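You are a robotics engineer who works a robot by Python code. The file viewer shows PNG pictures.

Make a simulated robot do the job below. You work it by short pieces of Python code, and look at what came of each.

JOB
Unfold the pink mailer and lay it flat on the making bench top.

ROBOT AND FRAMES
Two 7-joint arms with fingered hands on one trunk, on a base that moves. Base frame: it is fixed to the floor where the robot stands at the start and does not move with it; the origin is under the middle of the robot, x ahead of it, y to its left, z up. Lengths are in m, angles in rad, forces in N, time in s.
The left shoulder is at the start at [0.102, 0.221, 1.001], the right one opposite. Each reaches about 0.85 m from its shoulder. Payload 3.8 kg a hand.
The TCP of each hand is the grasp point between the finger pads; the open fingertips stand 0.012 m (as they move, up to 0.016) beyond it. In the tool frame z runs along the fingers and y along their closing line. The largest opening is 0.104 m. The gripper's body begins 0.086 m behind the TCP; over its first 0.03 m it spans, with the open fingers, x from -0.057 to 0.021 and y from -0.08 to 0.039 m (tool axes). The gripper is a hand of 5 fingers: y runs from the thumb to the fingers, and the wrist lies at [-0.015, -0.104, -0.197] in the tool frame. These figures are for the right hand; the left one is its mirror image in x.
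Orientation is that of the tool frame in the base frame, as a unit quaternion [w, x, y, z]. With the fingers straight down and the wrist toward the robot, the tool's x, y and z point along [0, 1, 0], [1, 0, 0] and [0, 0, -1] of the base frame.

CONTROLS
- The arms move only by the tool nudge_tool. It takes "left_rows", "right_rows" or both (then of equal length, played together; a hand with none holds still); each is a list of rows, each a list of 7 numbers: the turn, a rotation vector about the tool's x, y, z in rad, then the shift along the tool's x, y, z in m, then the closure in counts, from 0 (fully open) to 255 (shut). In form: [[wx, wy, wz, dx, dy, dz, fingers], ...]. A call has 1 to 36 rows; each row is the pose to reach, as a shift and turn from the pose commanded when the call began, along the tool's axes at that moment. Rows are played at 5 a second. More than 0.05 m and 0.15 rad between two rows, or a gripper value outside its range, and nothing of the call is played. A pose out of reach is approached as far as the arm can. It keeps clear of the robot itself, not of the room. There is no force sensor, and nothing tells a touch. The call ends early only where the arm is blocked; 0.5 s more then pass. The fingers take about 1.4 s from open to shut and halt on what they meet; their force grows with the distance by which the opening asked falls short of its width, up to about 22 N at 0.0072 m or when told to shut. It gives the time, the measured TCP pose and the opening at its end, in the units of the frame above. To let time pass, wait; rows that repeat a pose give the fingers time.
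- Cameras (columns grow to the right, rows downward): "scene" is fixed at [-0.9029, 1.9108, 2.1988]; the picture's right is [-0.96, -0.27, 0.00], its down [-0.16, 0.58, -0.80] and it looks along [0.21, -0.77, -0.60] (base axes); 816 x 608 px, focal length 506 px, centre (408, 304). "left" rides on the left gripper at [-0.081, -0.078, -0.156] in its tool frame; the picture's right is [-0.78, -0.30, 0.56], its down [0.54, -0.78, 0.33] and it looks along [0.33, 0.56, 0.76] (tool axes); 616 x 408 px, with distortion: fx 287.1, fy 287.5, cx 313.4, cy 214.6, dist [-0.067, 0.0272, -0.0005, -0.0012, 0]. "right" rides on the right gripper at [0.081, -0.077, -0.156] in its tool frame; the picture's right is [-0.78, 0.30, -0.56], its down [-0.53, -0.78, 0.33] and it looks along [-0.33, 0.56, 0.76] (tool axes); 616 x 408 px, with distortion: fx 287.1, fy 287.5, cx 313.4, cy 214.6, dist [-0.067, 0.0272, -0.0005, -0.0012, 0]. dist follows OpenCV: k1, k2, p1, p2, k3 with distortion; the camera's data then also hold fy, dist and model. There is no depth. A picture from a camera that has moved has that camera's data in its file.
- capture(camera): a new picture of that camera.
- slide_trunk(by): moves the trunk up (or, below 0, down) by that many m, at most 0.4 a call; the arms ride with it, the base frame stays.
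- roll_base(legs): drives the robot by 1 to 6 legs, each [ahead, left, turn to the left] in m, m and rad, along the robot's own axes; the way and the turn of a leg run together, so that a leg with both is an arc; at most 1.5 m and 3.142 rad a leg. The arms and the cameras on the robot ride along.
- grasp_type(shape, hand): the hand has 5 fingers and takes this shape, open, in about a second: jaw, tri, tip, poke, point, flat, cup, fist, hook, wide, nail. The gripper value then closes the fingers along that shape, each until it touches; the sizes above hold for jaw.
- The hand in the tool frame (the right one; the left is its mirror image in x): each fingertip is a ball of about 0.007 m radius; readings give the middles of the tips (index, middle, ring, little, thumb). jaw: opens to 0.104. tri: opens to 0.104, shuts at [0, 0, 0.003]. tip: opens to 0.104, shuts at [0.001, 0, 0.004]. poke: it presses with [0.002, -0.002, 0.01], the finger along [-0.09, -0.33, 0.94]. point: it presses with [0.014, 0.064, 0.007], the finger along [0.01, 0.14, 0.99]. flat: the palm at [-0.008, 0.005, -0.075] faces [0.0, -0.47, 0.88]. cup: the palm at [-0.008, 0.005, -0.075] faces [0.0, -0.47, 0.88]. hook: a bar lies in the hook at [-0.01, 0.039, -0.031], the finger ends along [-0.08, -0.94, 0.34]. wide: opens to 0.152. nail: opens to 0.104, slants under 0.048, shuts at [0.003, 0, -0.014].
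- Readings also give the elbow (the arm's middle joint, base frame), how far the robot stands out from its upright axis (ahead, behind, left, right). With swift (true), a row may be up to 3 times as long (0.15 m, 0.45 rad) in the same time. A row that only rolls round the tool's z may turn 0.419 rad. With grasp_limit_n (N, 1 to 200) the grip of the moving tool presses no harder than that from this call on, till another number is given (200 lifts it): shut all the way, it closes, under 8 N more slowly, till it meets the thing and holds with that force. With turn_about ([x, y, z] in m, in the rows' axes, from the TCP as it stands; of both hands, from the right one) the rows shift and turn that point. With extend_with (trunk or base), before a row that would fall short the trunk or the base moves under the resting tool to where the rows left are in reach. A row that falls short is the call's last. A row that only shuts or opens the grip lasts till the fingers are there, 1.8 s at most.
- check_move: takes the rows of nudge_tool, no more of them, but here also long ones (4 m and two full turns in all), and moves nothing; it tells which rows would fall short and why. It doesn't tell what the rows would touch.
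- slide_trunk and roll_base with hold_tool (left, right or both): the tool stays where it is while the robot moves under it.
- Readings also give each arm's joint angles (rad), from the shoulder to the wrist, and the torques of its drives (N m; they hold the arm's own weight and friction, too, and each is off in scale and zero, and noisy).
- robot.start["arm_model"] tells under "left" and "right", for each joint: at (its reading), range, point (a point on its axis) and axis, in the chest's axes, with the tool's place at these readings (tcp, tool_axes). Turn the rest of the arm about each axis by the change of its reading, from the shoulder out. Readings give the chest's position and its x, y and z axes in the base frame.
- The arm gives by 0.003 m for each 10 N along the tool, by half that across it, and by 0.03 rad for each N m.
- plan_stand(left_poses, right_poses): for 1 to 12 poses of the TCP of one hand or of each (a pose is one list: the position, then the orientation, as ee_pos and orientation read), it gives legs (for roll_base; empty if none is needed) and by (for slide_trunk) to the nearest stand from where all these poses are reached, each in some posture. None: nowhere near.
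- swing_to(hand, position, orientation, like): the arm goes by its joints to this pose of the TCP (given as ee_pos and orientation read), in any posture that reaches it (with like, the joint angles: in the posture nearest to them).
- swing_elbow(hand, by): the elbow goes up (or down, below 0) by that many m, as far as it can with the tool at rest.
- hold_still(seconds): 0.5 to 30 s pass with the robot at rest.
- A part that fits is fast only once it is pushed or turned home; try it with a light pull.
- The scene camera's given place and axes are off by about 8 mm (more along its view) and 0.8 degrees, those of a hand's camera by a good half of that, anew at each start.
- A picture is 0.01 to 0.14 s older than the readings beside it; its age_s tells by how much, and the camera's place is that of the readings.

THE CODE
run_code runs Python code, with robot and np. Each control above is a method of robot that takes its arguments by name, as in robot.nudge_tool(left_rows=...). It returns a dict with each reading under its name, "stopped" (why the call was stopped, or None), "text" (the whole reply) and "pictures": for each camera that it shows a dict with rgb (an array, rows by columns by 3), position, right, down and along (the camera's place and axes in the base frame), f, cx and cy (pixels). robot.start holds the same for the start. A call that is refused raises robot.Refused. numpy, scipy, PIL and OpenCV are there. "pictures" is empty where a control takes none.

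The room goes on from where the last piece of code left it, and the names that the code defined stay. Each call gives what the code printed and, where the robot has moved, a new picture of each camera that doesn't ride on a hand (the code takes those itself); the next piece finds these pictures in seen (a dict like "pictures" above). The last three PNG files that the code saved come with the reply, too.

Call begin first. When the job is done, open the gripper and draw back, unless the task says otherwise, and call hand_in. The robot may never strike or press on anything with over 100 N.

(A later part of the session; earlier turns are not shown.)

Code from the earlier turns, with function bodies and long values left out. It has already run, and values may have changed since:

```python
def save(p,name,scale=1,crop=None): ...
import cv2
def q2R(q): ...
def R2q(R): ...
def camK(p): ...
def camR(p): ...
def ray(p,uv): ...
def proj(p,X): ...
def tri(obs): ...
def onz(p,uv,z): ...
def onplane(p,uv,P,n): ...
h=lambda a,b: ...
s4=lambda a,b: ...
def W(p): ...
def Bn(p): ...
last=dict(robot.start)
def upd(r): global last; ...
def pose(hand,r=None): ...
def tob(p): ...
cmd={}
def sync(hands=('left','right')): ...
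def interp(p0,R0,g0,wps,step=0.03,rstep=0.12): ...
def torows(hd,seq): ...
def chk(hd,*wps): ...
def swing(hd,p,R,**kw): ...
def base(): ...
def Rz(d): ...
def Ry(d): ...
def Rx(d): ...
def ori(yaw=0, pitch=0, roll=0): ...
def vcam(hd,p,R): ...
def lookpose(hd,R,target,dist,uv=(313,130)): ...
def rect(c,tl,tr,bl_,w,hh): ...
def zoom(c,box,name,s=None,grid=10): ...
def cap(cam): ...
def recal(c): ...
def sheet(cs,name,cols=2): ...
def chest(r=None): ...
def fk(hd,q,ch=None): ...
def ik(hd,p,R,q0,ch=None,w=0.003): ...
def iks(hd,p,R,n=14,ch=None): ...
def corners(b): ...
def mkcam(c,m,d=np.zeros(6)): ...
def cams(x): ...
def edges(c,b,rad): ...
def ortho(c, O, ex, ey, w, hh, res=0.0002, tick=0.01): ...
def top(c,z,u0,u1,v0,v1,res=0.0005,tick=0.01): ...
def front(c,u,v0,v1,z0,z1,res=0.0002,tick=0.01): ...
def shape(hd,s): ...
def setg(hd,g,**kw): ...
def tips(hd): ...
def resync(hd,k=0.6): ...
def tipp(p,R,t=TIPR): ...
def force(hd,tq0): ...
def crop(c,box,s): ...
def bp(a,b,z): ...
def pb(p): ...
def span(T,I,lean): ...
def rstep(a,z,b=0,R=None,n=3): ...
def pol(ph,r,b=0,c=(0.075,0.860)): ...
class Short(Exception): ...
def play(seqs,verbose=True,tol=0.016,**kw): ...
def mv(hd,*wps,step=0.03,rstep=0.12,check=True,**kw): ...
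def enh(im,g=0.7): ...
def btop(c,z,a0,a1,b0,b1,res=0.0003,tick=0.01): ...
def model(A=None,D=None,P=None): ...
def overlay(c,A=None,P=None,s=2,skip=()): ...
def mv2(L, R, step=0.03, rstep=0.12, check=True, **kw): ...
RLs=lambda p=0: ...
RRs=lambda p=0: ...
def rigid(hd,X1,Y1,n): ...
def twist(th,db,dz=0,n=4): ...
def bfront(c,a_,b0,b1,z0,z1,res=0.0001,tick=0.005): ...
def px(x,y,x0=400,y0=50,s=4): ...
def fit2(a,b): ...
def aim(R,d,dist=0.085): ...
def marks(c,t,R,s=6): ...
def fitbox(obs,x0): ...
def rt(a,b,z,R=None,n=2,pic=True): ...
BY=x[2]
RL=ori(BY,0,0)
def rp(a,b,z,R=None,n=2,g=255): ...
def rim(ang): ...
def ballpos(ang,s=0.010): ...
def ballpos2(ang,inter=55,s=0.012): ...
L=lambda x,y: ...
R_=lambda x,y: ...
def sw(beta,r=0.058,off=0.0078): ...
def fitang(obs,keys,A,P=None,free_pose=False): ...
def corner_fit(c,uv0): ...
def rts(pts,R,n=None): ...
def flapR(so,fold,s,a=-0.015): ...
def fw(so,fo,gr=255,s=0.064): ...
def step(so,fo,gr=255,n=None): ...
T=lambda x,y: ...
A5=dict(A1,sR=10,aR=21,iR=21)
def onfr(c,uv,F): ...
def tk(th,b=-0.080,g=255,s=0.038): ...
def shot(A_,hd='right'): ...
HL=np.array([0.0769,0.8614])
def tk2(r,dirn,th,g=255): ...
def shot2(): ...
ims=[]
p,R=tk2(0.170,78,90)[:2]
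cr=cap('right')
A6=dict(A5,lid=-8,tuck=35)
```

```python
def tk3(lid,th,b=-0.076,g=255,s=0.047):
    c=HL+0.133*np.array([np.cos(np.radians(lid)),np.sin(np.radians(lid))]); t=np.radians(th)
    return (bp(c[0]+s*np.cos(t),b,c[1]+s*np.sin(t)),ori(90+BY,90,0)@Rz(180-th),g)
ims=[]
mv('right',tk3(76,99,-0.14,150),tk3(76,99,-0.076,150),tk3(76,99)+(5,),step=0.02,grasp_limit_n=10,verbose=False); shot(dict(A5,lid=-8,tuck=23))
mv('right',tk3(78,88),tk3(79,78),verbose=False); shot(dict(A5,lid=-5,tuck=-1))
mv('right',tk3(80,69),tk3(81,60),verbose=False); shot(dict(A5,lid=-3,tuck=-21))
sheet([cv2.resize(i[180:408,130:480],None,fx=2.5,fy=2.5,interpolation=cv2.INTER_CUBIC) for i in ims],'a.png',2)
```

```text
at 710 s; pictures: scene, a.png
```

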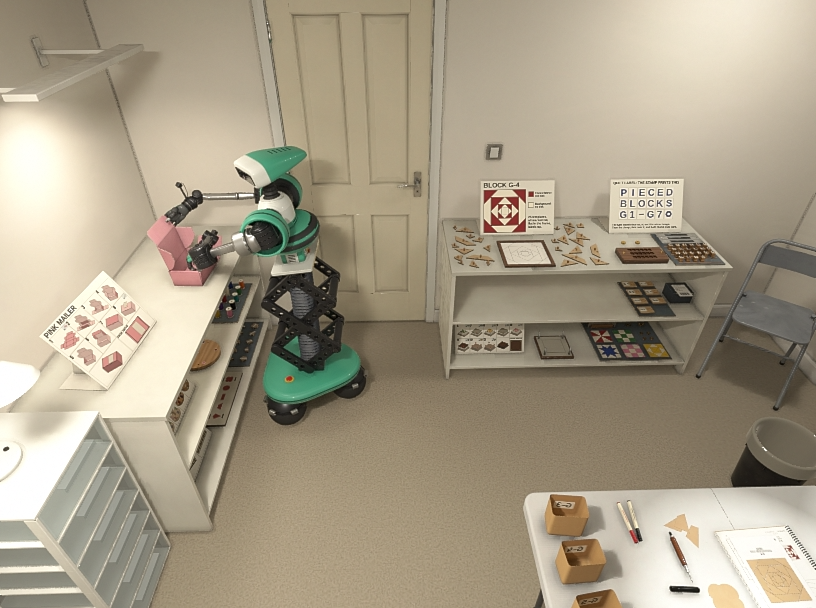

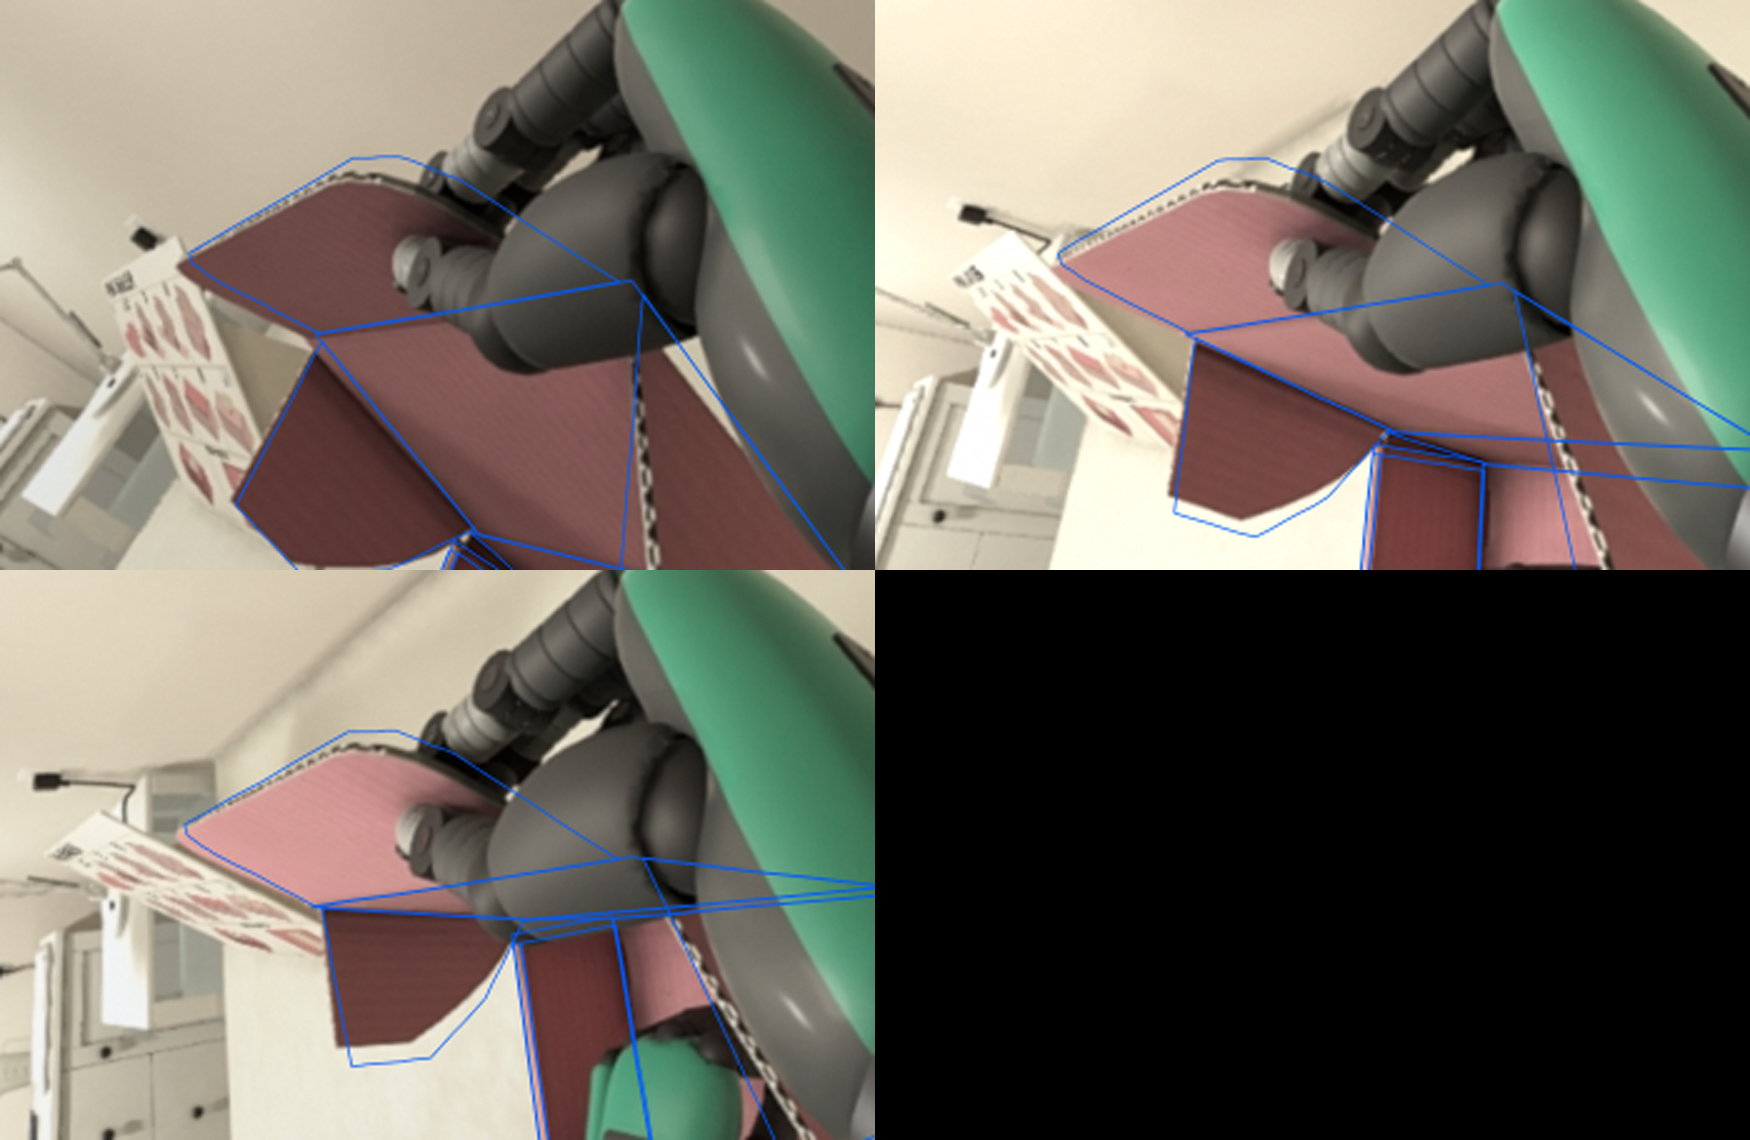

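```python
mv('right',tk3(81,70),tk3(81,79),tk3(81,79,-0.076,140)+(4,),tk3(81,79,-0.15,140),verbose=False,step=0.025)
cr=cap('right'); A6=dict(A5,lid=-4,tuck=0)
save(overlay(cr,A6,None,s=3,skip=('eFL','eBL'))[600:1224,400:1400],'a.png')
```

```text
at 715 s; pictures: scene, a.png
```

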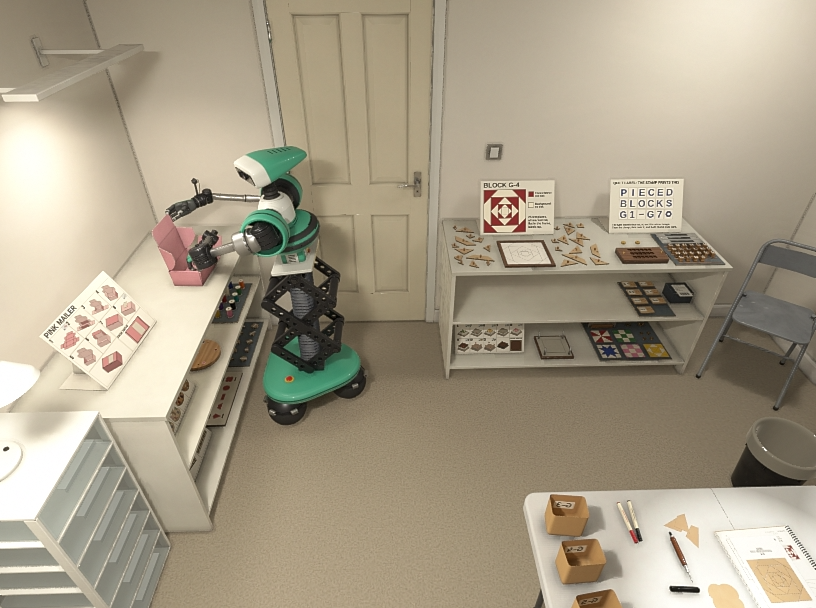

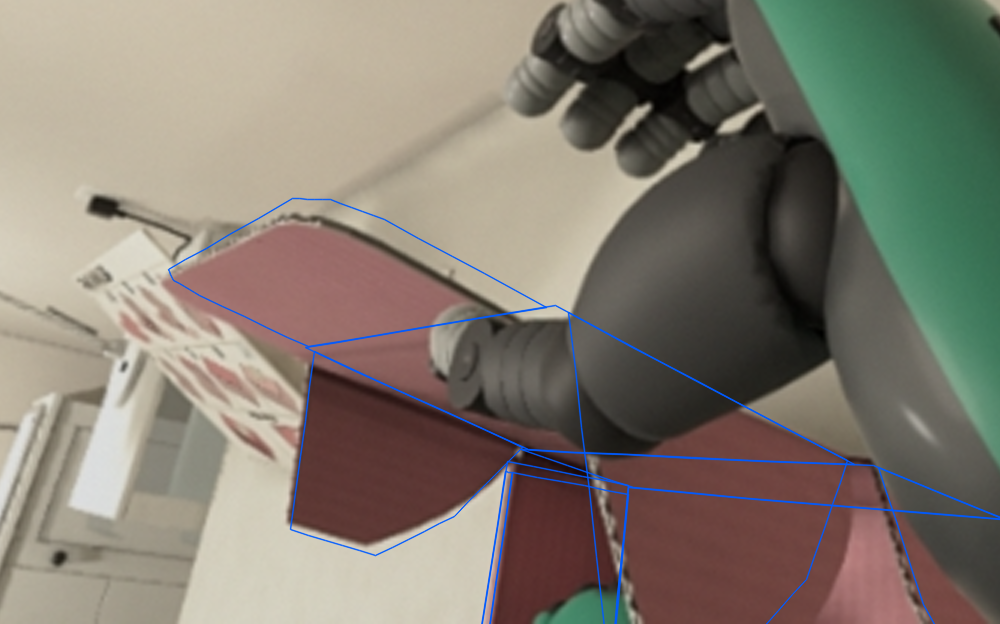

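```python
mv('right',tk3(82,81,-0.076,150,0.056),tk3(82,81,-0.076,255,0.056)+(5,),step=0.025,verbose=False)
pl=pose('left')[0]
mv('left',(pl+[0,0,0.015],RL,255),(pl+[0,0,0.10],RL,255),([0.64,-0.04,0.93],ori(-15,20,0),255),([0.62,-0.02,0.95],ori(-25,40,0),255))
shape('left','point'); print(np.round(last['left_fingertips'],4),last['left_joint angles'])
A6=dict(A5,lid=-2,tuck=-1,wR=74,wL=78)
cl=cap('left'); save(overlay(cl,A6,None,skip=('eFL','eBL')),'a.png')
```

```text
left at [ 0.6197 -0.0208  0.9495] err [-0.0003 -0.0008 -0.0005] 0.006 w 0.0003
[[-0.0144  0.0637 -0.0001]
 [ 0.009  -0.0068 -0.0562]
 [ 0.0244 -0.0096 -0.0603]
 [ 0.0371 -0.0116 -0.0595]
 [-0.0178  0.0336 -0.027 ]] [1.555, 0.663, -1.998, 2.423, -0.281, -1.354, 1.775]
at 723 s; pictures: scene, a.png
```

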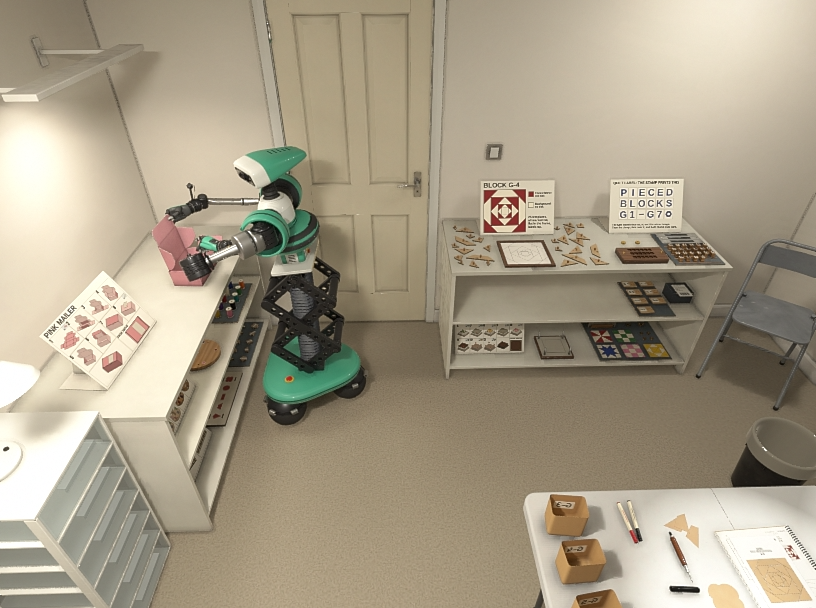

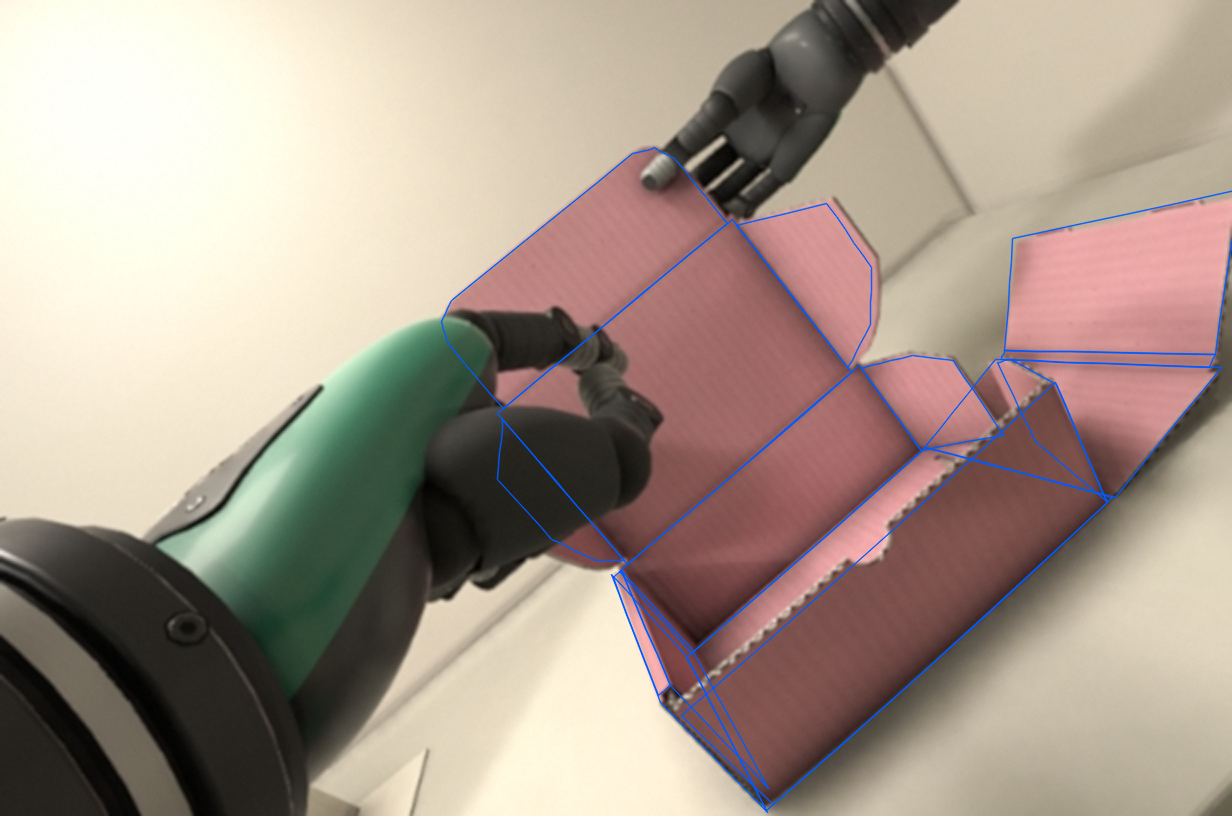

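```python
TPL=np.array([-0.014,0.064,0.0])
def onflap(name,ang,s,y,off=0.0085,A_=None):
    O,Rf=model(dict(A_ or A6,**{name:ang}))[1][name]; return O+Rf@np.array([s,y,off])
def lw(p,R,n=None): return (np.array(p)-R@TPL,R,0)+((n,) if n else ())
Rw=ori(-25,40,0)
wp=[lw(onflap('wR',95,0.085,0.08),Rw),lw(onflap('wR',90,0.052,0.08),Rw)]+[lw(onflap('wR',t,0.052,0.08),Rw) for t in (70,50,30,10,-5,-17)]
mv('left',*wp,step=0.025); c1=cap('left')
mv('left',lw(onflap('wR',10,0.052,0.08),Rw),lw(onflap('wR',45,0.07,0.08),Rw),step=0.02); c2=cap('left')
save(overlay(c1,dict(A6,wR=-17),None,skip=('eFL','eBL')),'a.png'); save(overlay(c2,dict(A6,wR=0),None,skip=('eFL','eBL')),'b.png')
```

```text
left at [ 0.7742 -0.2216  0.8995] err [ 0.0004 -0.0007  0.0011] 0.004 w 0.096
left at [ 0.7121 -0.2096  0.9063] err [-0.0002 -0.0003 -0.0008] 0.004 w 0.0001
at 728 s; pictures: scene, a.png, b.png
```

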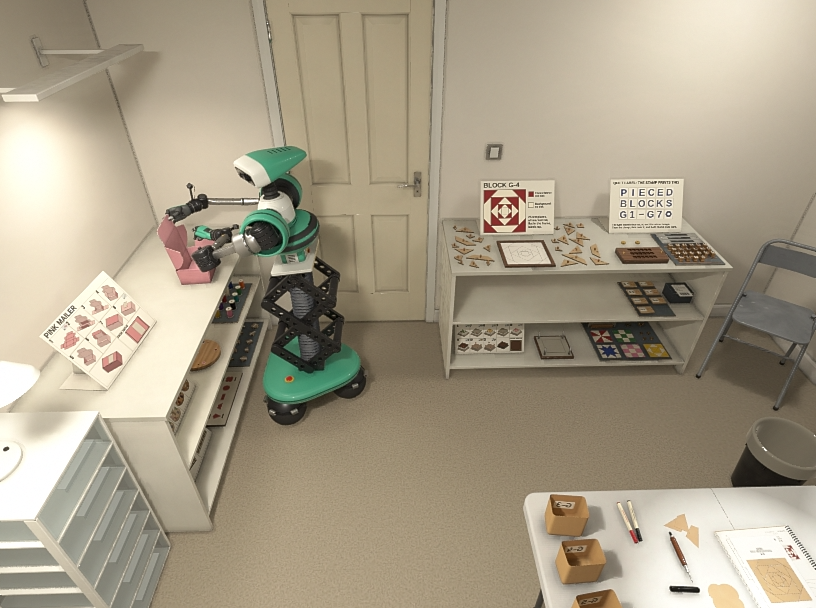

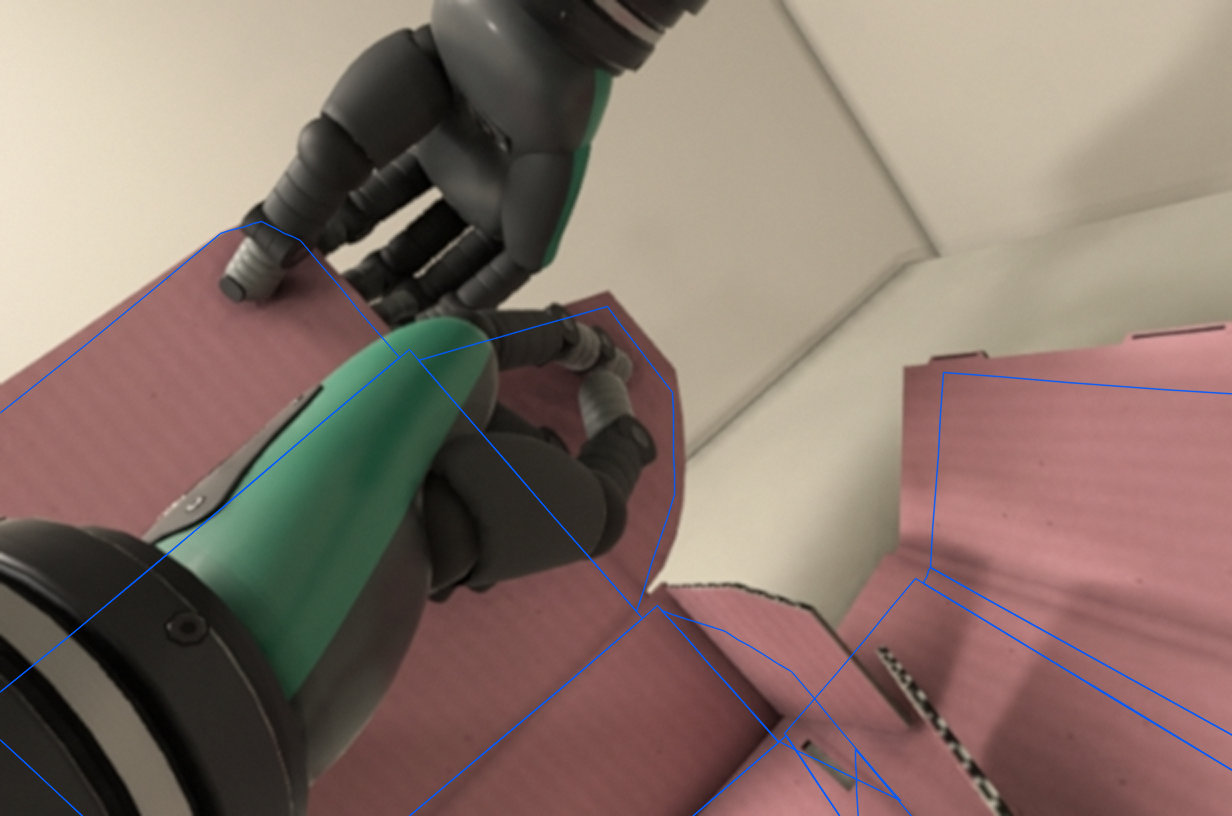

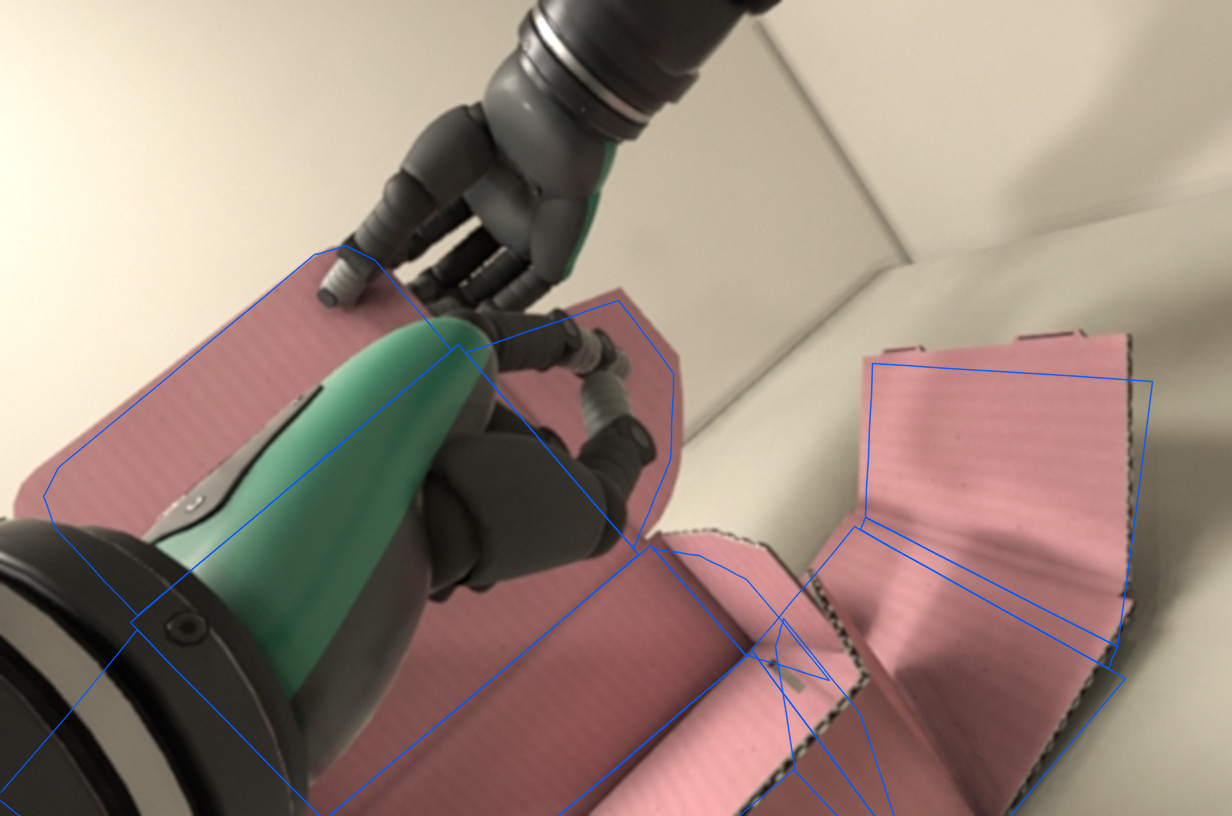

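```python
mv('left',([0.66,-0.14,0.95],Rw,0),([0.62,-0.02,0.96],Rw,0))
cl=cap('left'); save(overlay(cl,dict(A6,wR=0),None,skip=('eFL','eBL')),'a.png')
```

```text
left at [ 0.6217 -0.02    0.9579] err [ 0.0017 -0.     -0.0021] 0.005 w 0.0001
at 730 s; pictures: scene, a.png
```

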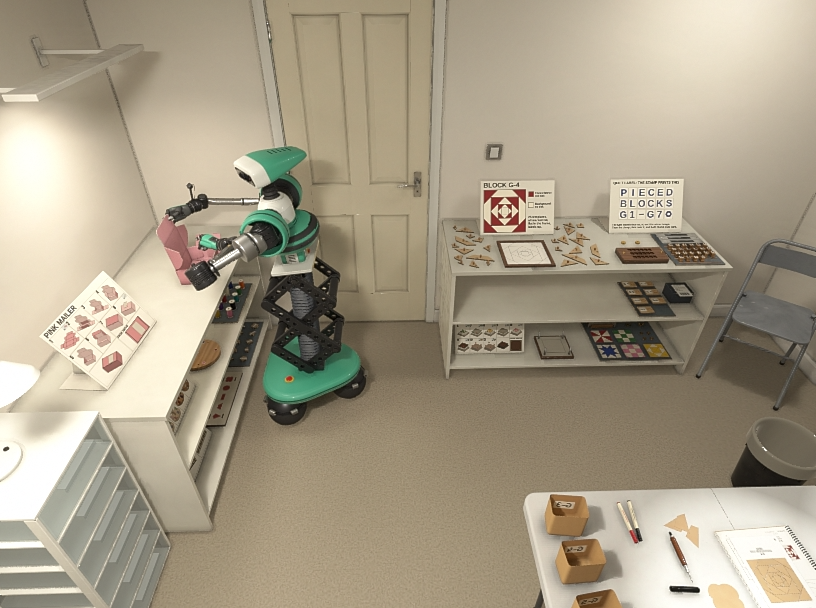

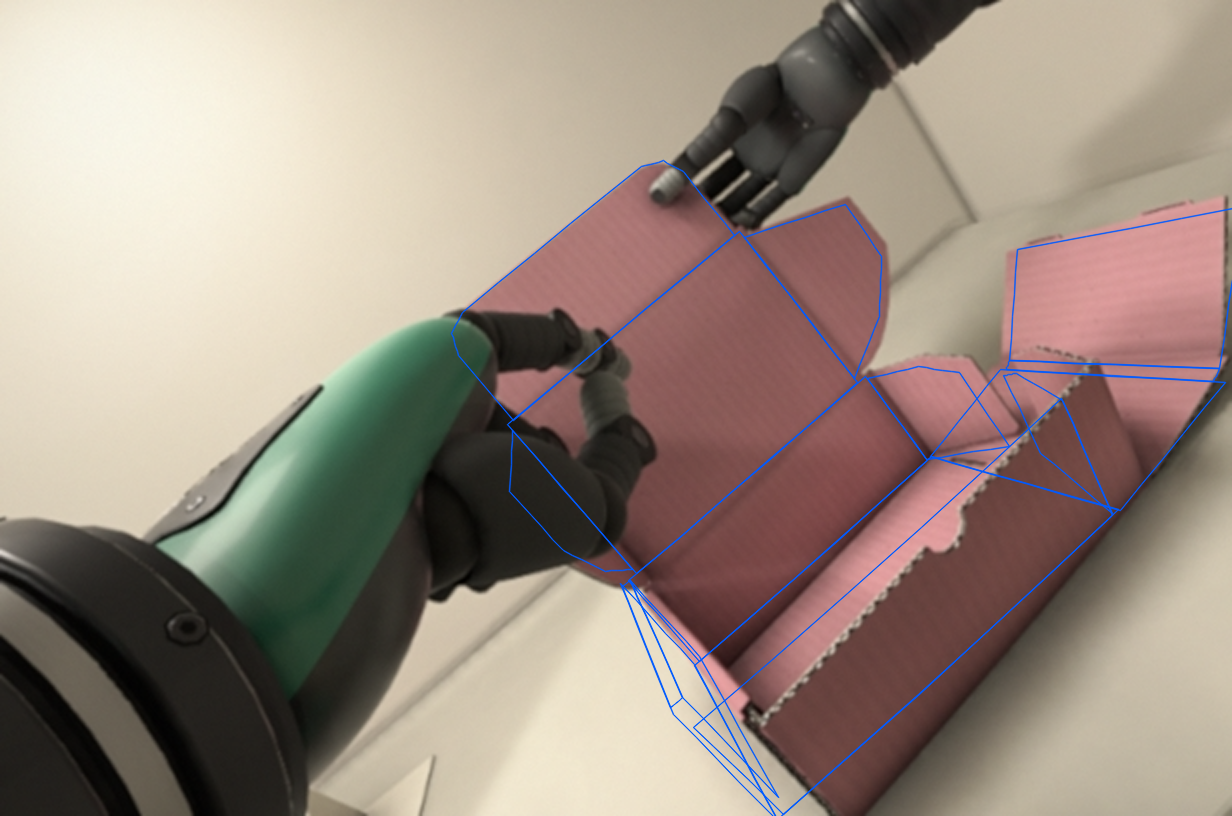

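```python
obs=[(cl,h(1143,478),'F',1-1),(cl,h(1097,362),'F',2),(cl,h(757,724),'F',1),(cl,h(930,455),'Bk',0),(cl,h(1007,253),'iR',2),(cl,h(1226,198),'iR',1),(cl,h(1224,362),'sR',1),(cl,h(849,198),'wR',3),(cl,h(740,232),'lid',1),(cl,h(868,373),'Bk',1)]
M,_=model(A6); print([ (n,[pb(p).round(3).tolist() for p in M[n]]) for n in ('F','Bk','lid')])
obs[0]=(cl,h(1143,478),'F',3)
A7,P7=fitang(obs,['sR','aR+iR','wR','lid'],dict(A6,wR=0),free_pose=True)
save(overlay(cl,A7,P7,skip=('eFL','eBL')),'a.png')
```

```text
[('F', [[-0.069, 0.109, 0.783], [-0.077, 0.109, 0.86], [-0.077, -0.109, 0.86], [-0.069, -0.109, 0.783]]), ('Bk', [[0.069, -0.109, 0.783], [0.077, -0.109, 0.861], [0.077, 0.109, 0.861], [0.069, 0.109, 0.783]]), ('lid', [[0.077, -0.102, 0.861], [0.095, -0.102, 0.993], [0.095, 0.102, 0.993], [0.077, 0.102, 0.861]])]
{'sR': np.float64(6.3), 'aR+iR': np.float64(22.7), 'wR': np.float64(13.6), 'lid': np.float64(-3.6)} [ 0.712  -0.111   4.6824] [-2.3  2.4 -2.4  0.7  2.3 -0.   0.2 -0.4 -1.4  0.6  1.1 -0.3  2.2 -1.5 -0.3 -0.4 -0.5 -0.6 -0.1 -1. ]
at 730 s; pictures: a.png
```

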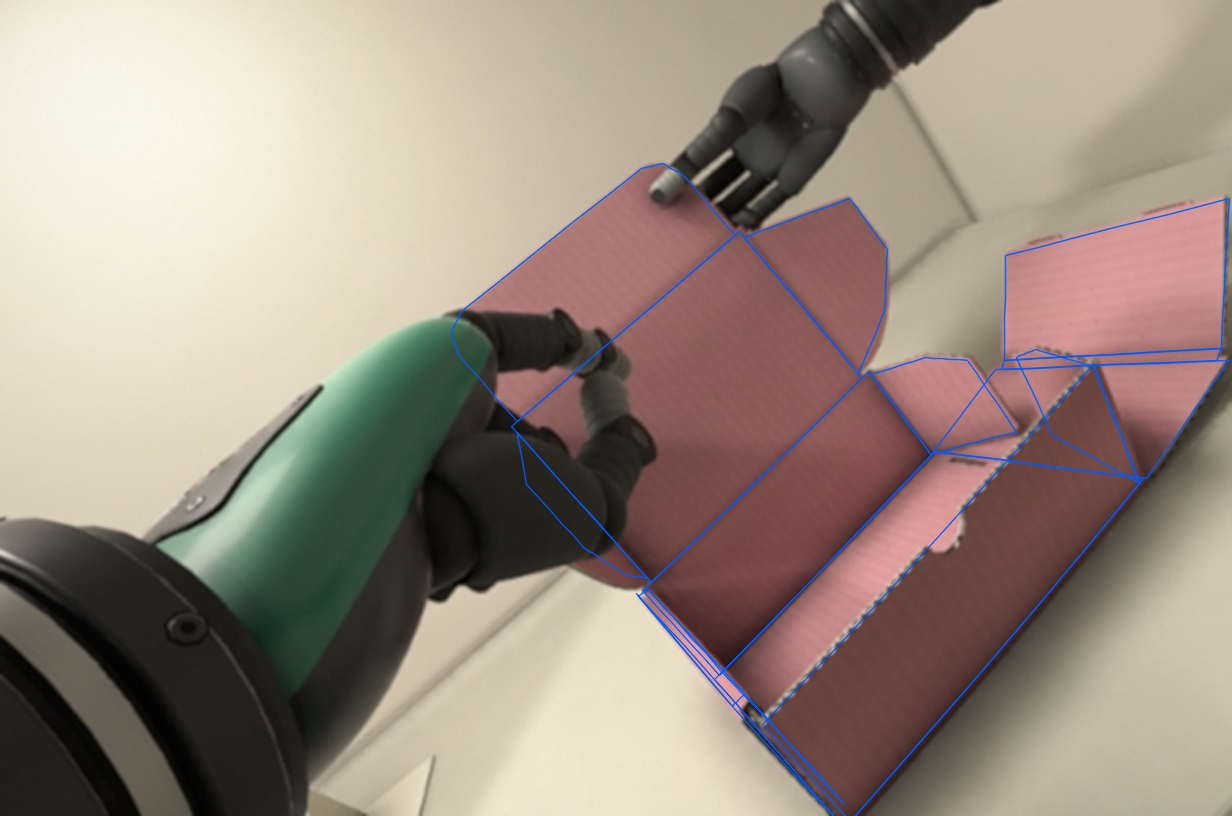

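```python
BX=np.array([P7[0],P7[1],0.]); BY=P7[2]; A6=dict(A7)
p,R=cmd['right']; mv('right',(p,R,255,2),grasp_limit_n=200,verbose=False)
wp=[lw(onflap('wR',50,0.07,0.08),Rw)]+[lw(onflap('wR',t,0.055,0.08),Rw) for t in (20,0,-12,-22)]
mv('left',*wp,step=0.025); c1=cap('left')
mv('left',lw(onflap('wR',10,0.055,0.08),Rw),lw(onflap('wR',45,0.07,0.08),Rw),([0.62,-0.02,0.96],Rw,0),step=0.025); cl=cap('left')
save(overlay(c1,dict(A6,wR=-22),None,skip=('eFL','eBL')),'a.png'); save(overlay(cl,dict(A6,wR=0),None,skip=('eFL','eBL')),'b.png')
```

```text
left at [ 0.7886 -0.2249  0.8964] err [ 0.     -0.0005 -0.0005] 0.001 w 0.0961
left at [ 0.6207 -0.0203  0.9581] err [ 0.0007 -0.0003 -0.0019] 0.001 w 0.0001
at 738 s; pictures: scene, a.png, b.png
```

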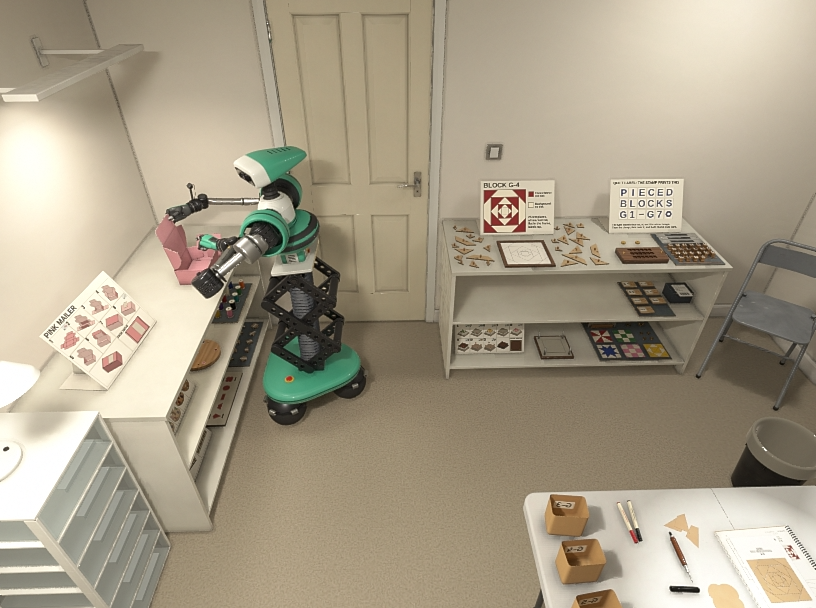

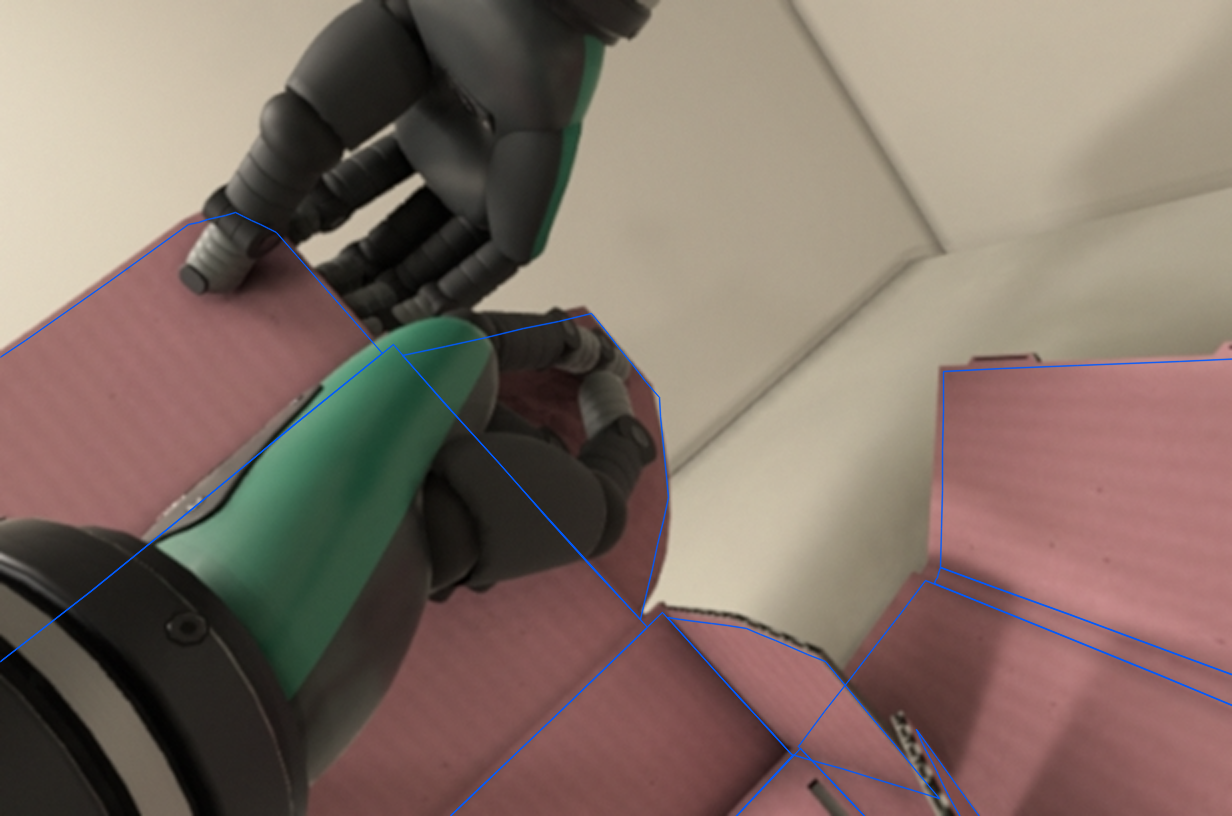

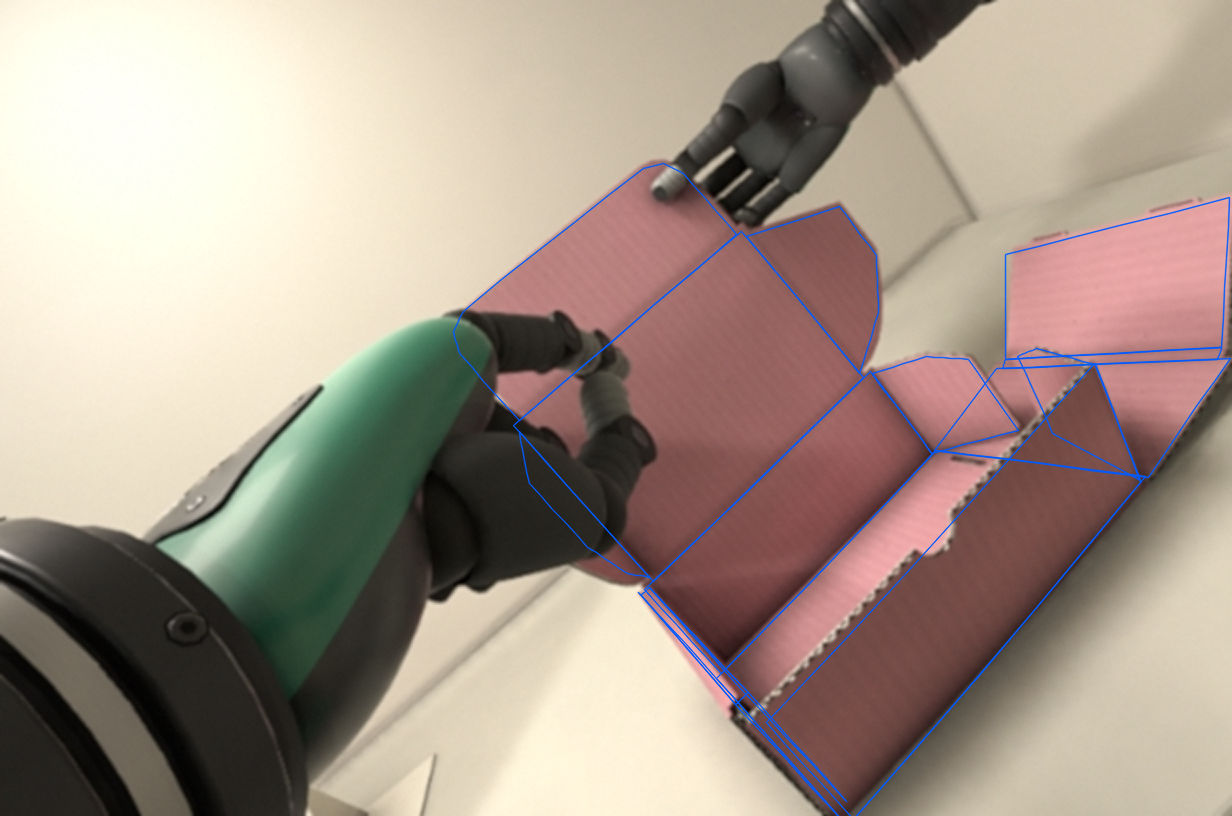

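```python
BX=np.array([0.7135,-0.109,0]); BY=3.4; A6['wR']=0
Rw2=ori(15,40,0)
mv('left',lw(onflap('wL',115,0.10,-0.08),Rw2),lw(onflap('wL',100,0.055,-0.08),Rw2),step=0.025); c0=cap('left')
mv('left',*[lw(onflap('wL',t,0.055,-0.08),Rw2) for t in (75,55,35,15,0)],step=0.02); c1=cap('left'); cs=cap('scene')
save(overlay(c0,dict(A6,wL=78),None,skip=('eFL','eBL')),'a.png'); save(overlay(c1,dict(A6,wL=0),None,skip=('eFL','eBL')),'b.png')
```

```text
left at [ 0.6941 -0.0211  0.9077] err [-0.0017  0.0014 -0.0002] 0.004 w 0.0001
left at [0.7335 0.0525 0.9012] err [-0.0015 -0.0004  0.0007] 0.006 w 0.0961
at 742 s; pictures: scene, a.png, b.png
```

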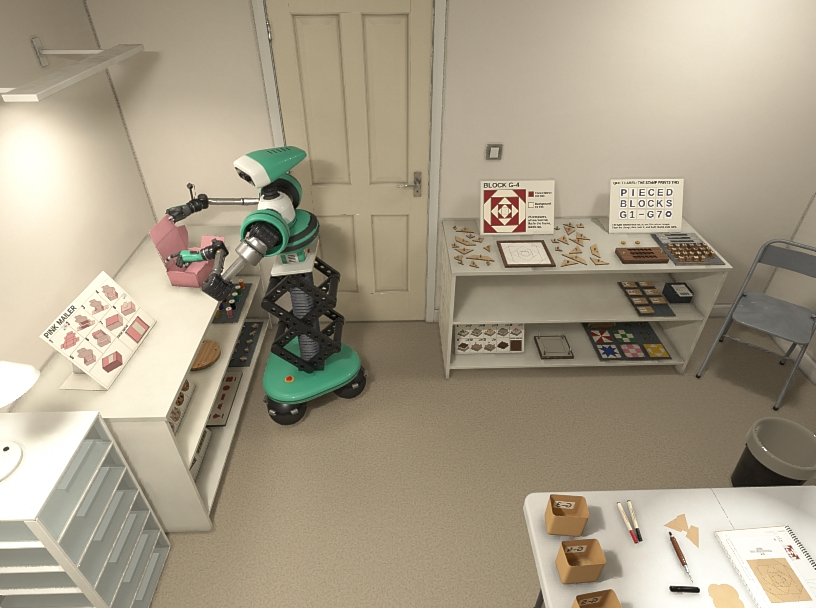

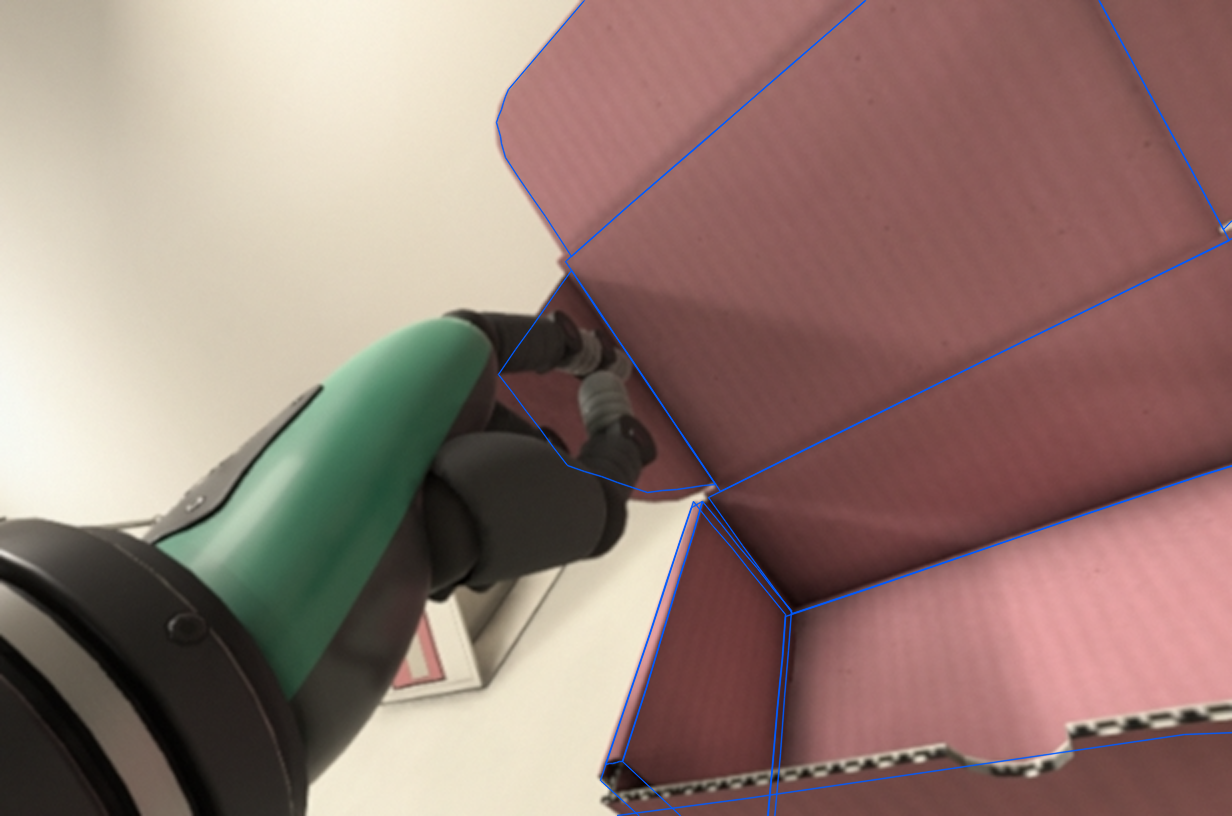

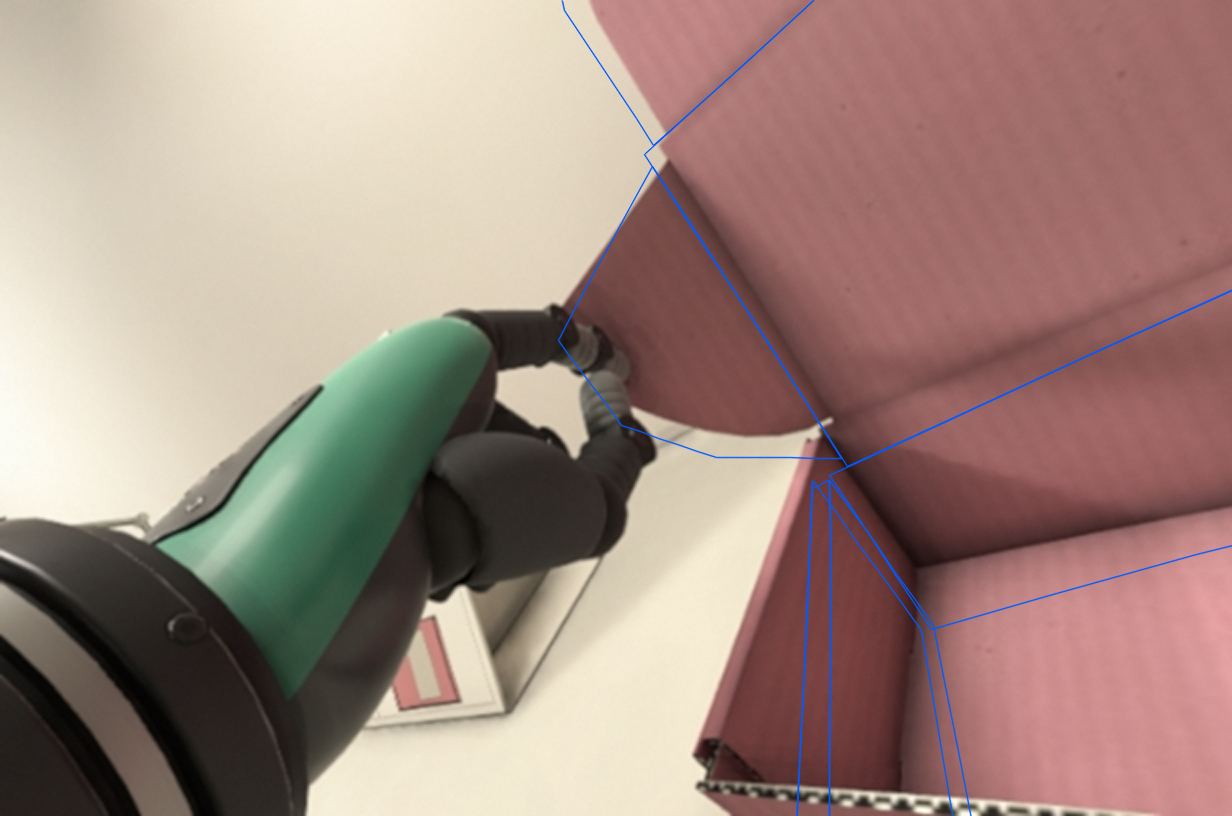

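```python
p,R=cmd['left']
mv('left',(p+[-0.03,-0.04,0.01],R,0),([0.63,-0.0,0.96],ori(-10,35,0),0))
p,R=cmd['right']; mv('right',(p,R,130,4),(p-0.07*R[:,2],R,130),([0.70,-0.29,1.03],ori(80,55,0)@Rz(40),130),([0.63,-0.27,0.99],ori(40,30,0),130),verbose=False)
shape('right','point')
cl=cap('left'); cr=cap('right'); print(last['left_joint angles'],last['right_joint angles'],Bn(last['left_elbow']),Bn(last['right_elbow']))
P7=(0.725,-0.09,-3)
save(overlay(cl,dict(A6,wL=55),P7,skip=('eFL','eBL')),'a.png'); save(overlay(cr,dict(A6,wL=55),P7,skip=('eFL','eBL')),'b.png')
```

```text
left at [ 0.6303 -0.0005  0.9579] err [ 0.0003 -0.0005 -0.0021] 0.006 w 0.0002
[0.979, 0.6, -1.45, 2.403, -0.302, -1.593, 1.353] [-0.527, 0.935, 0.693, 2.278, 1.742, -0.806, -0.62] [0.4526 0.3736 1.0094] [ 0.1774 -0.4567  1.0323]
at 751 s; pictures: scene, a.png, b.png
```

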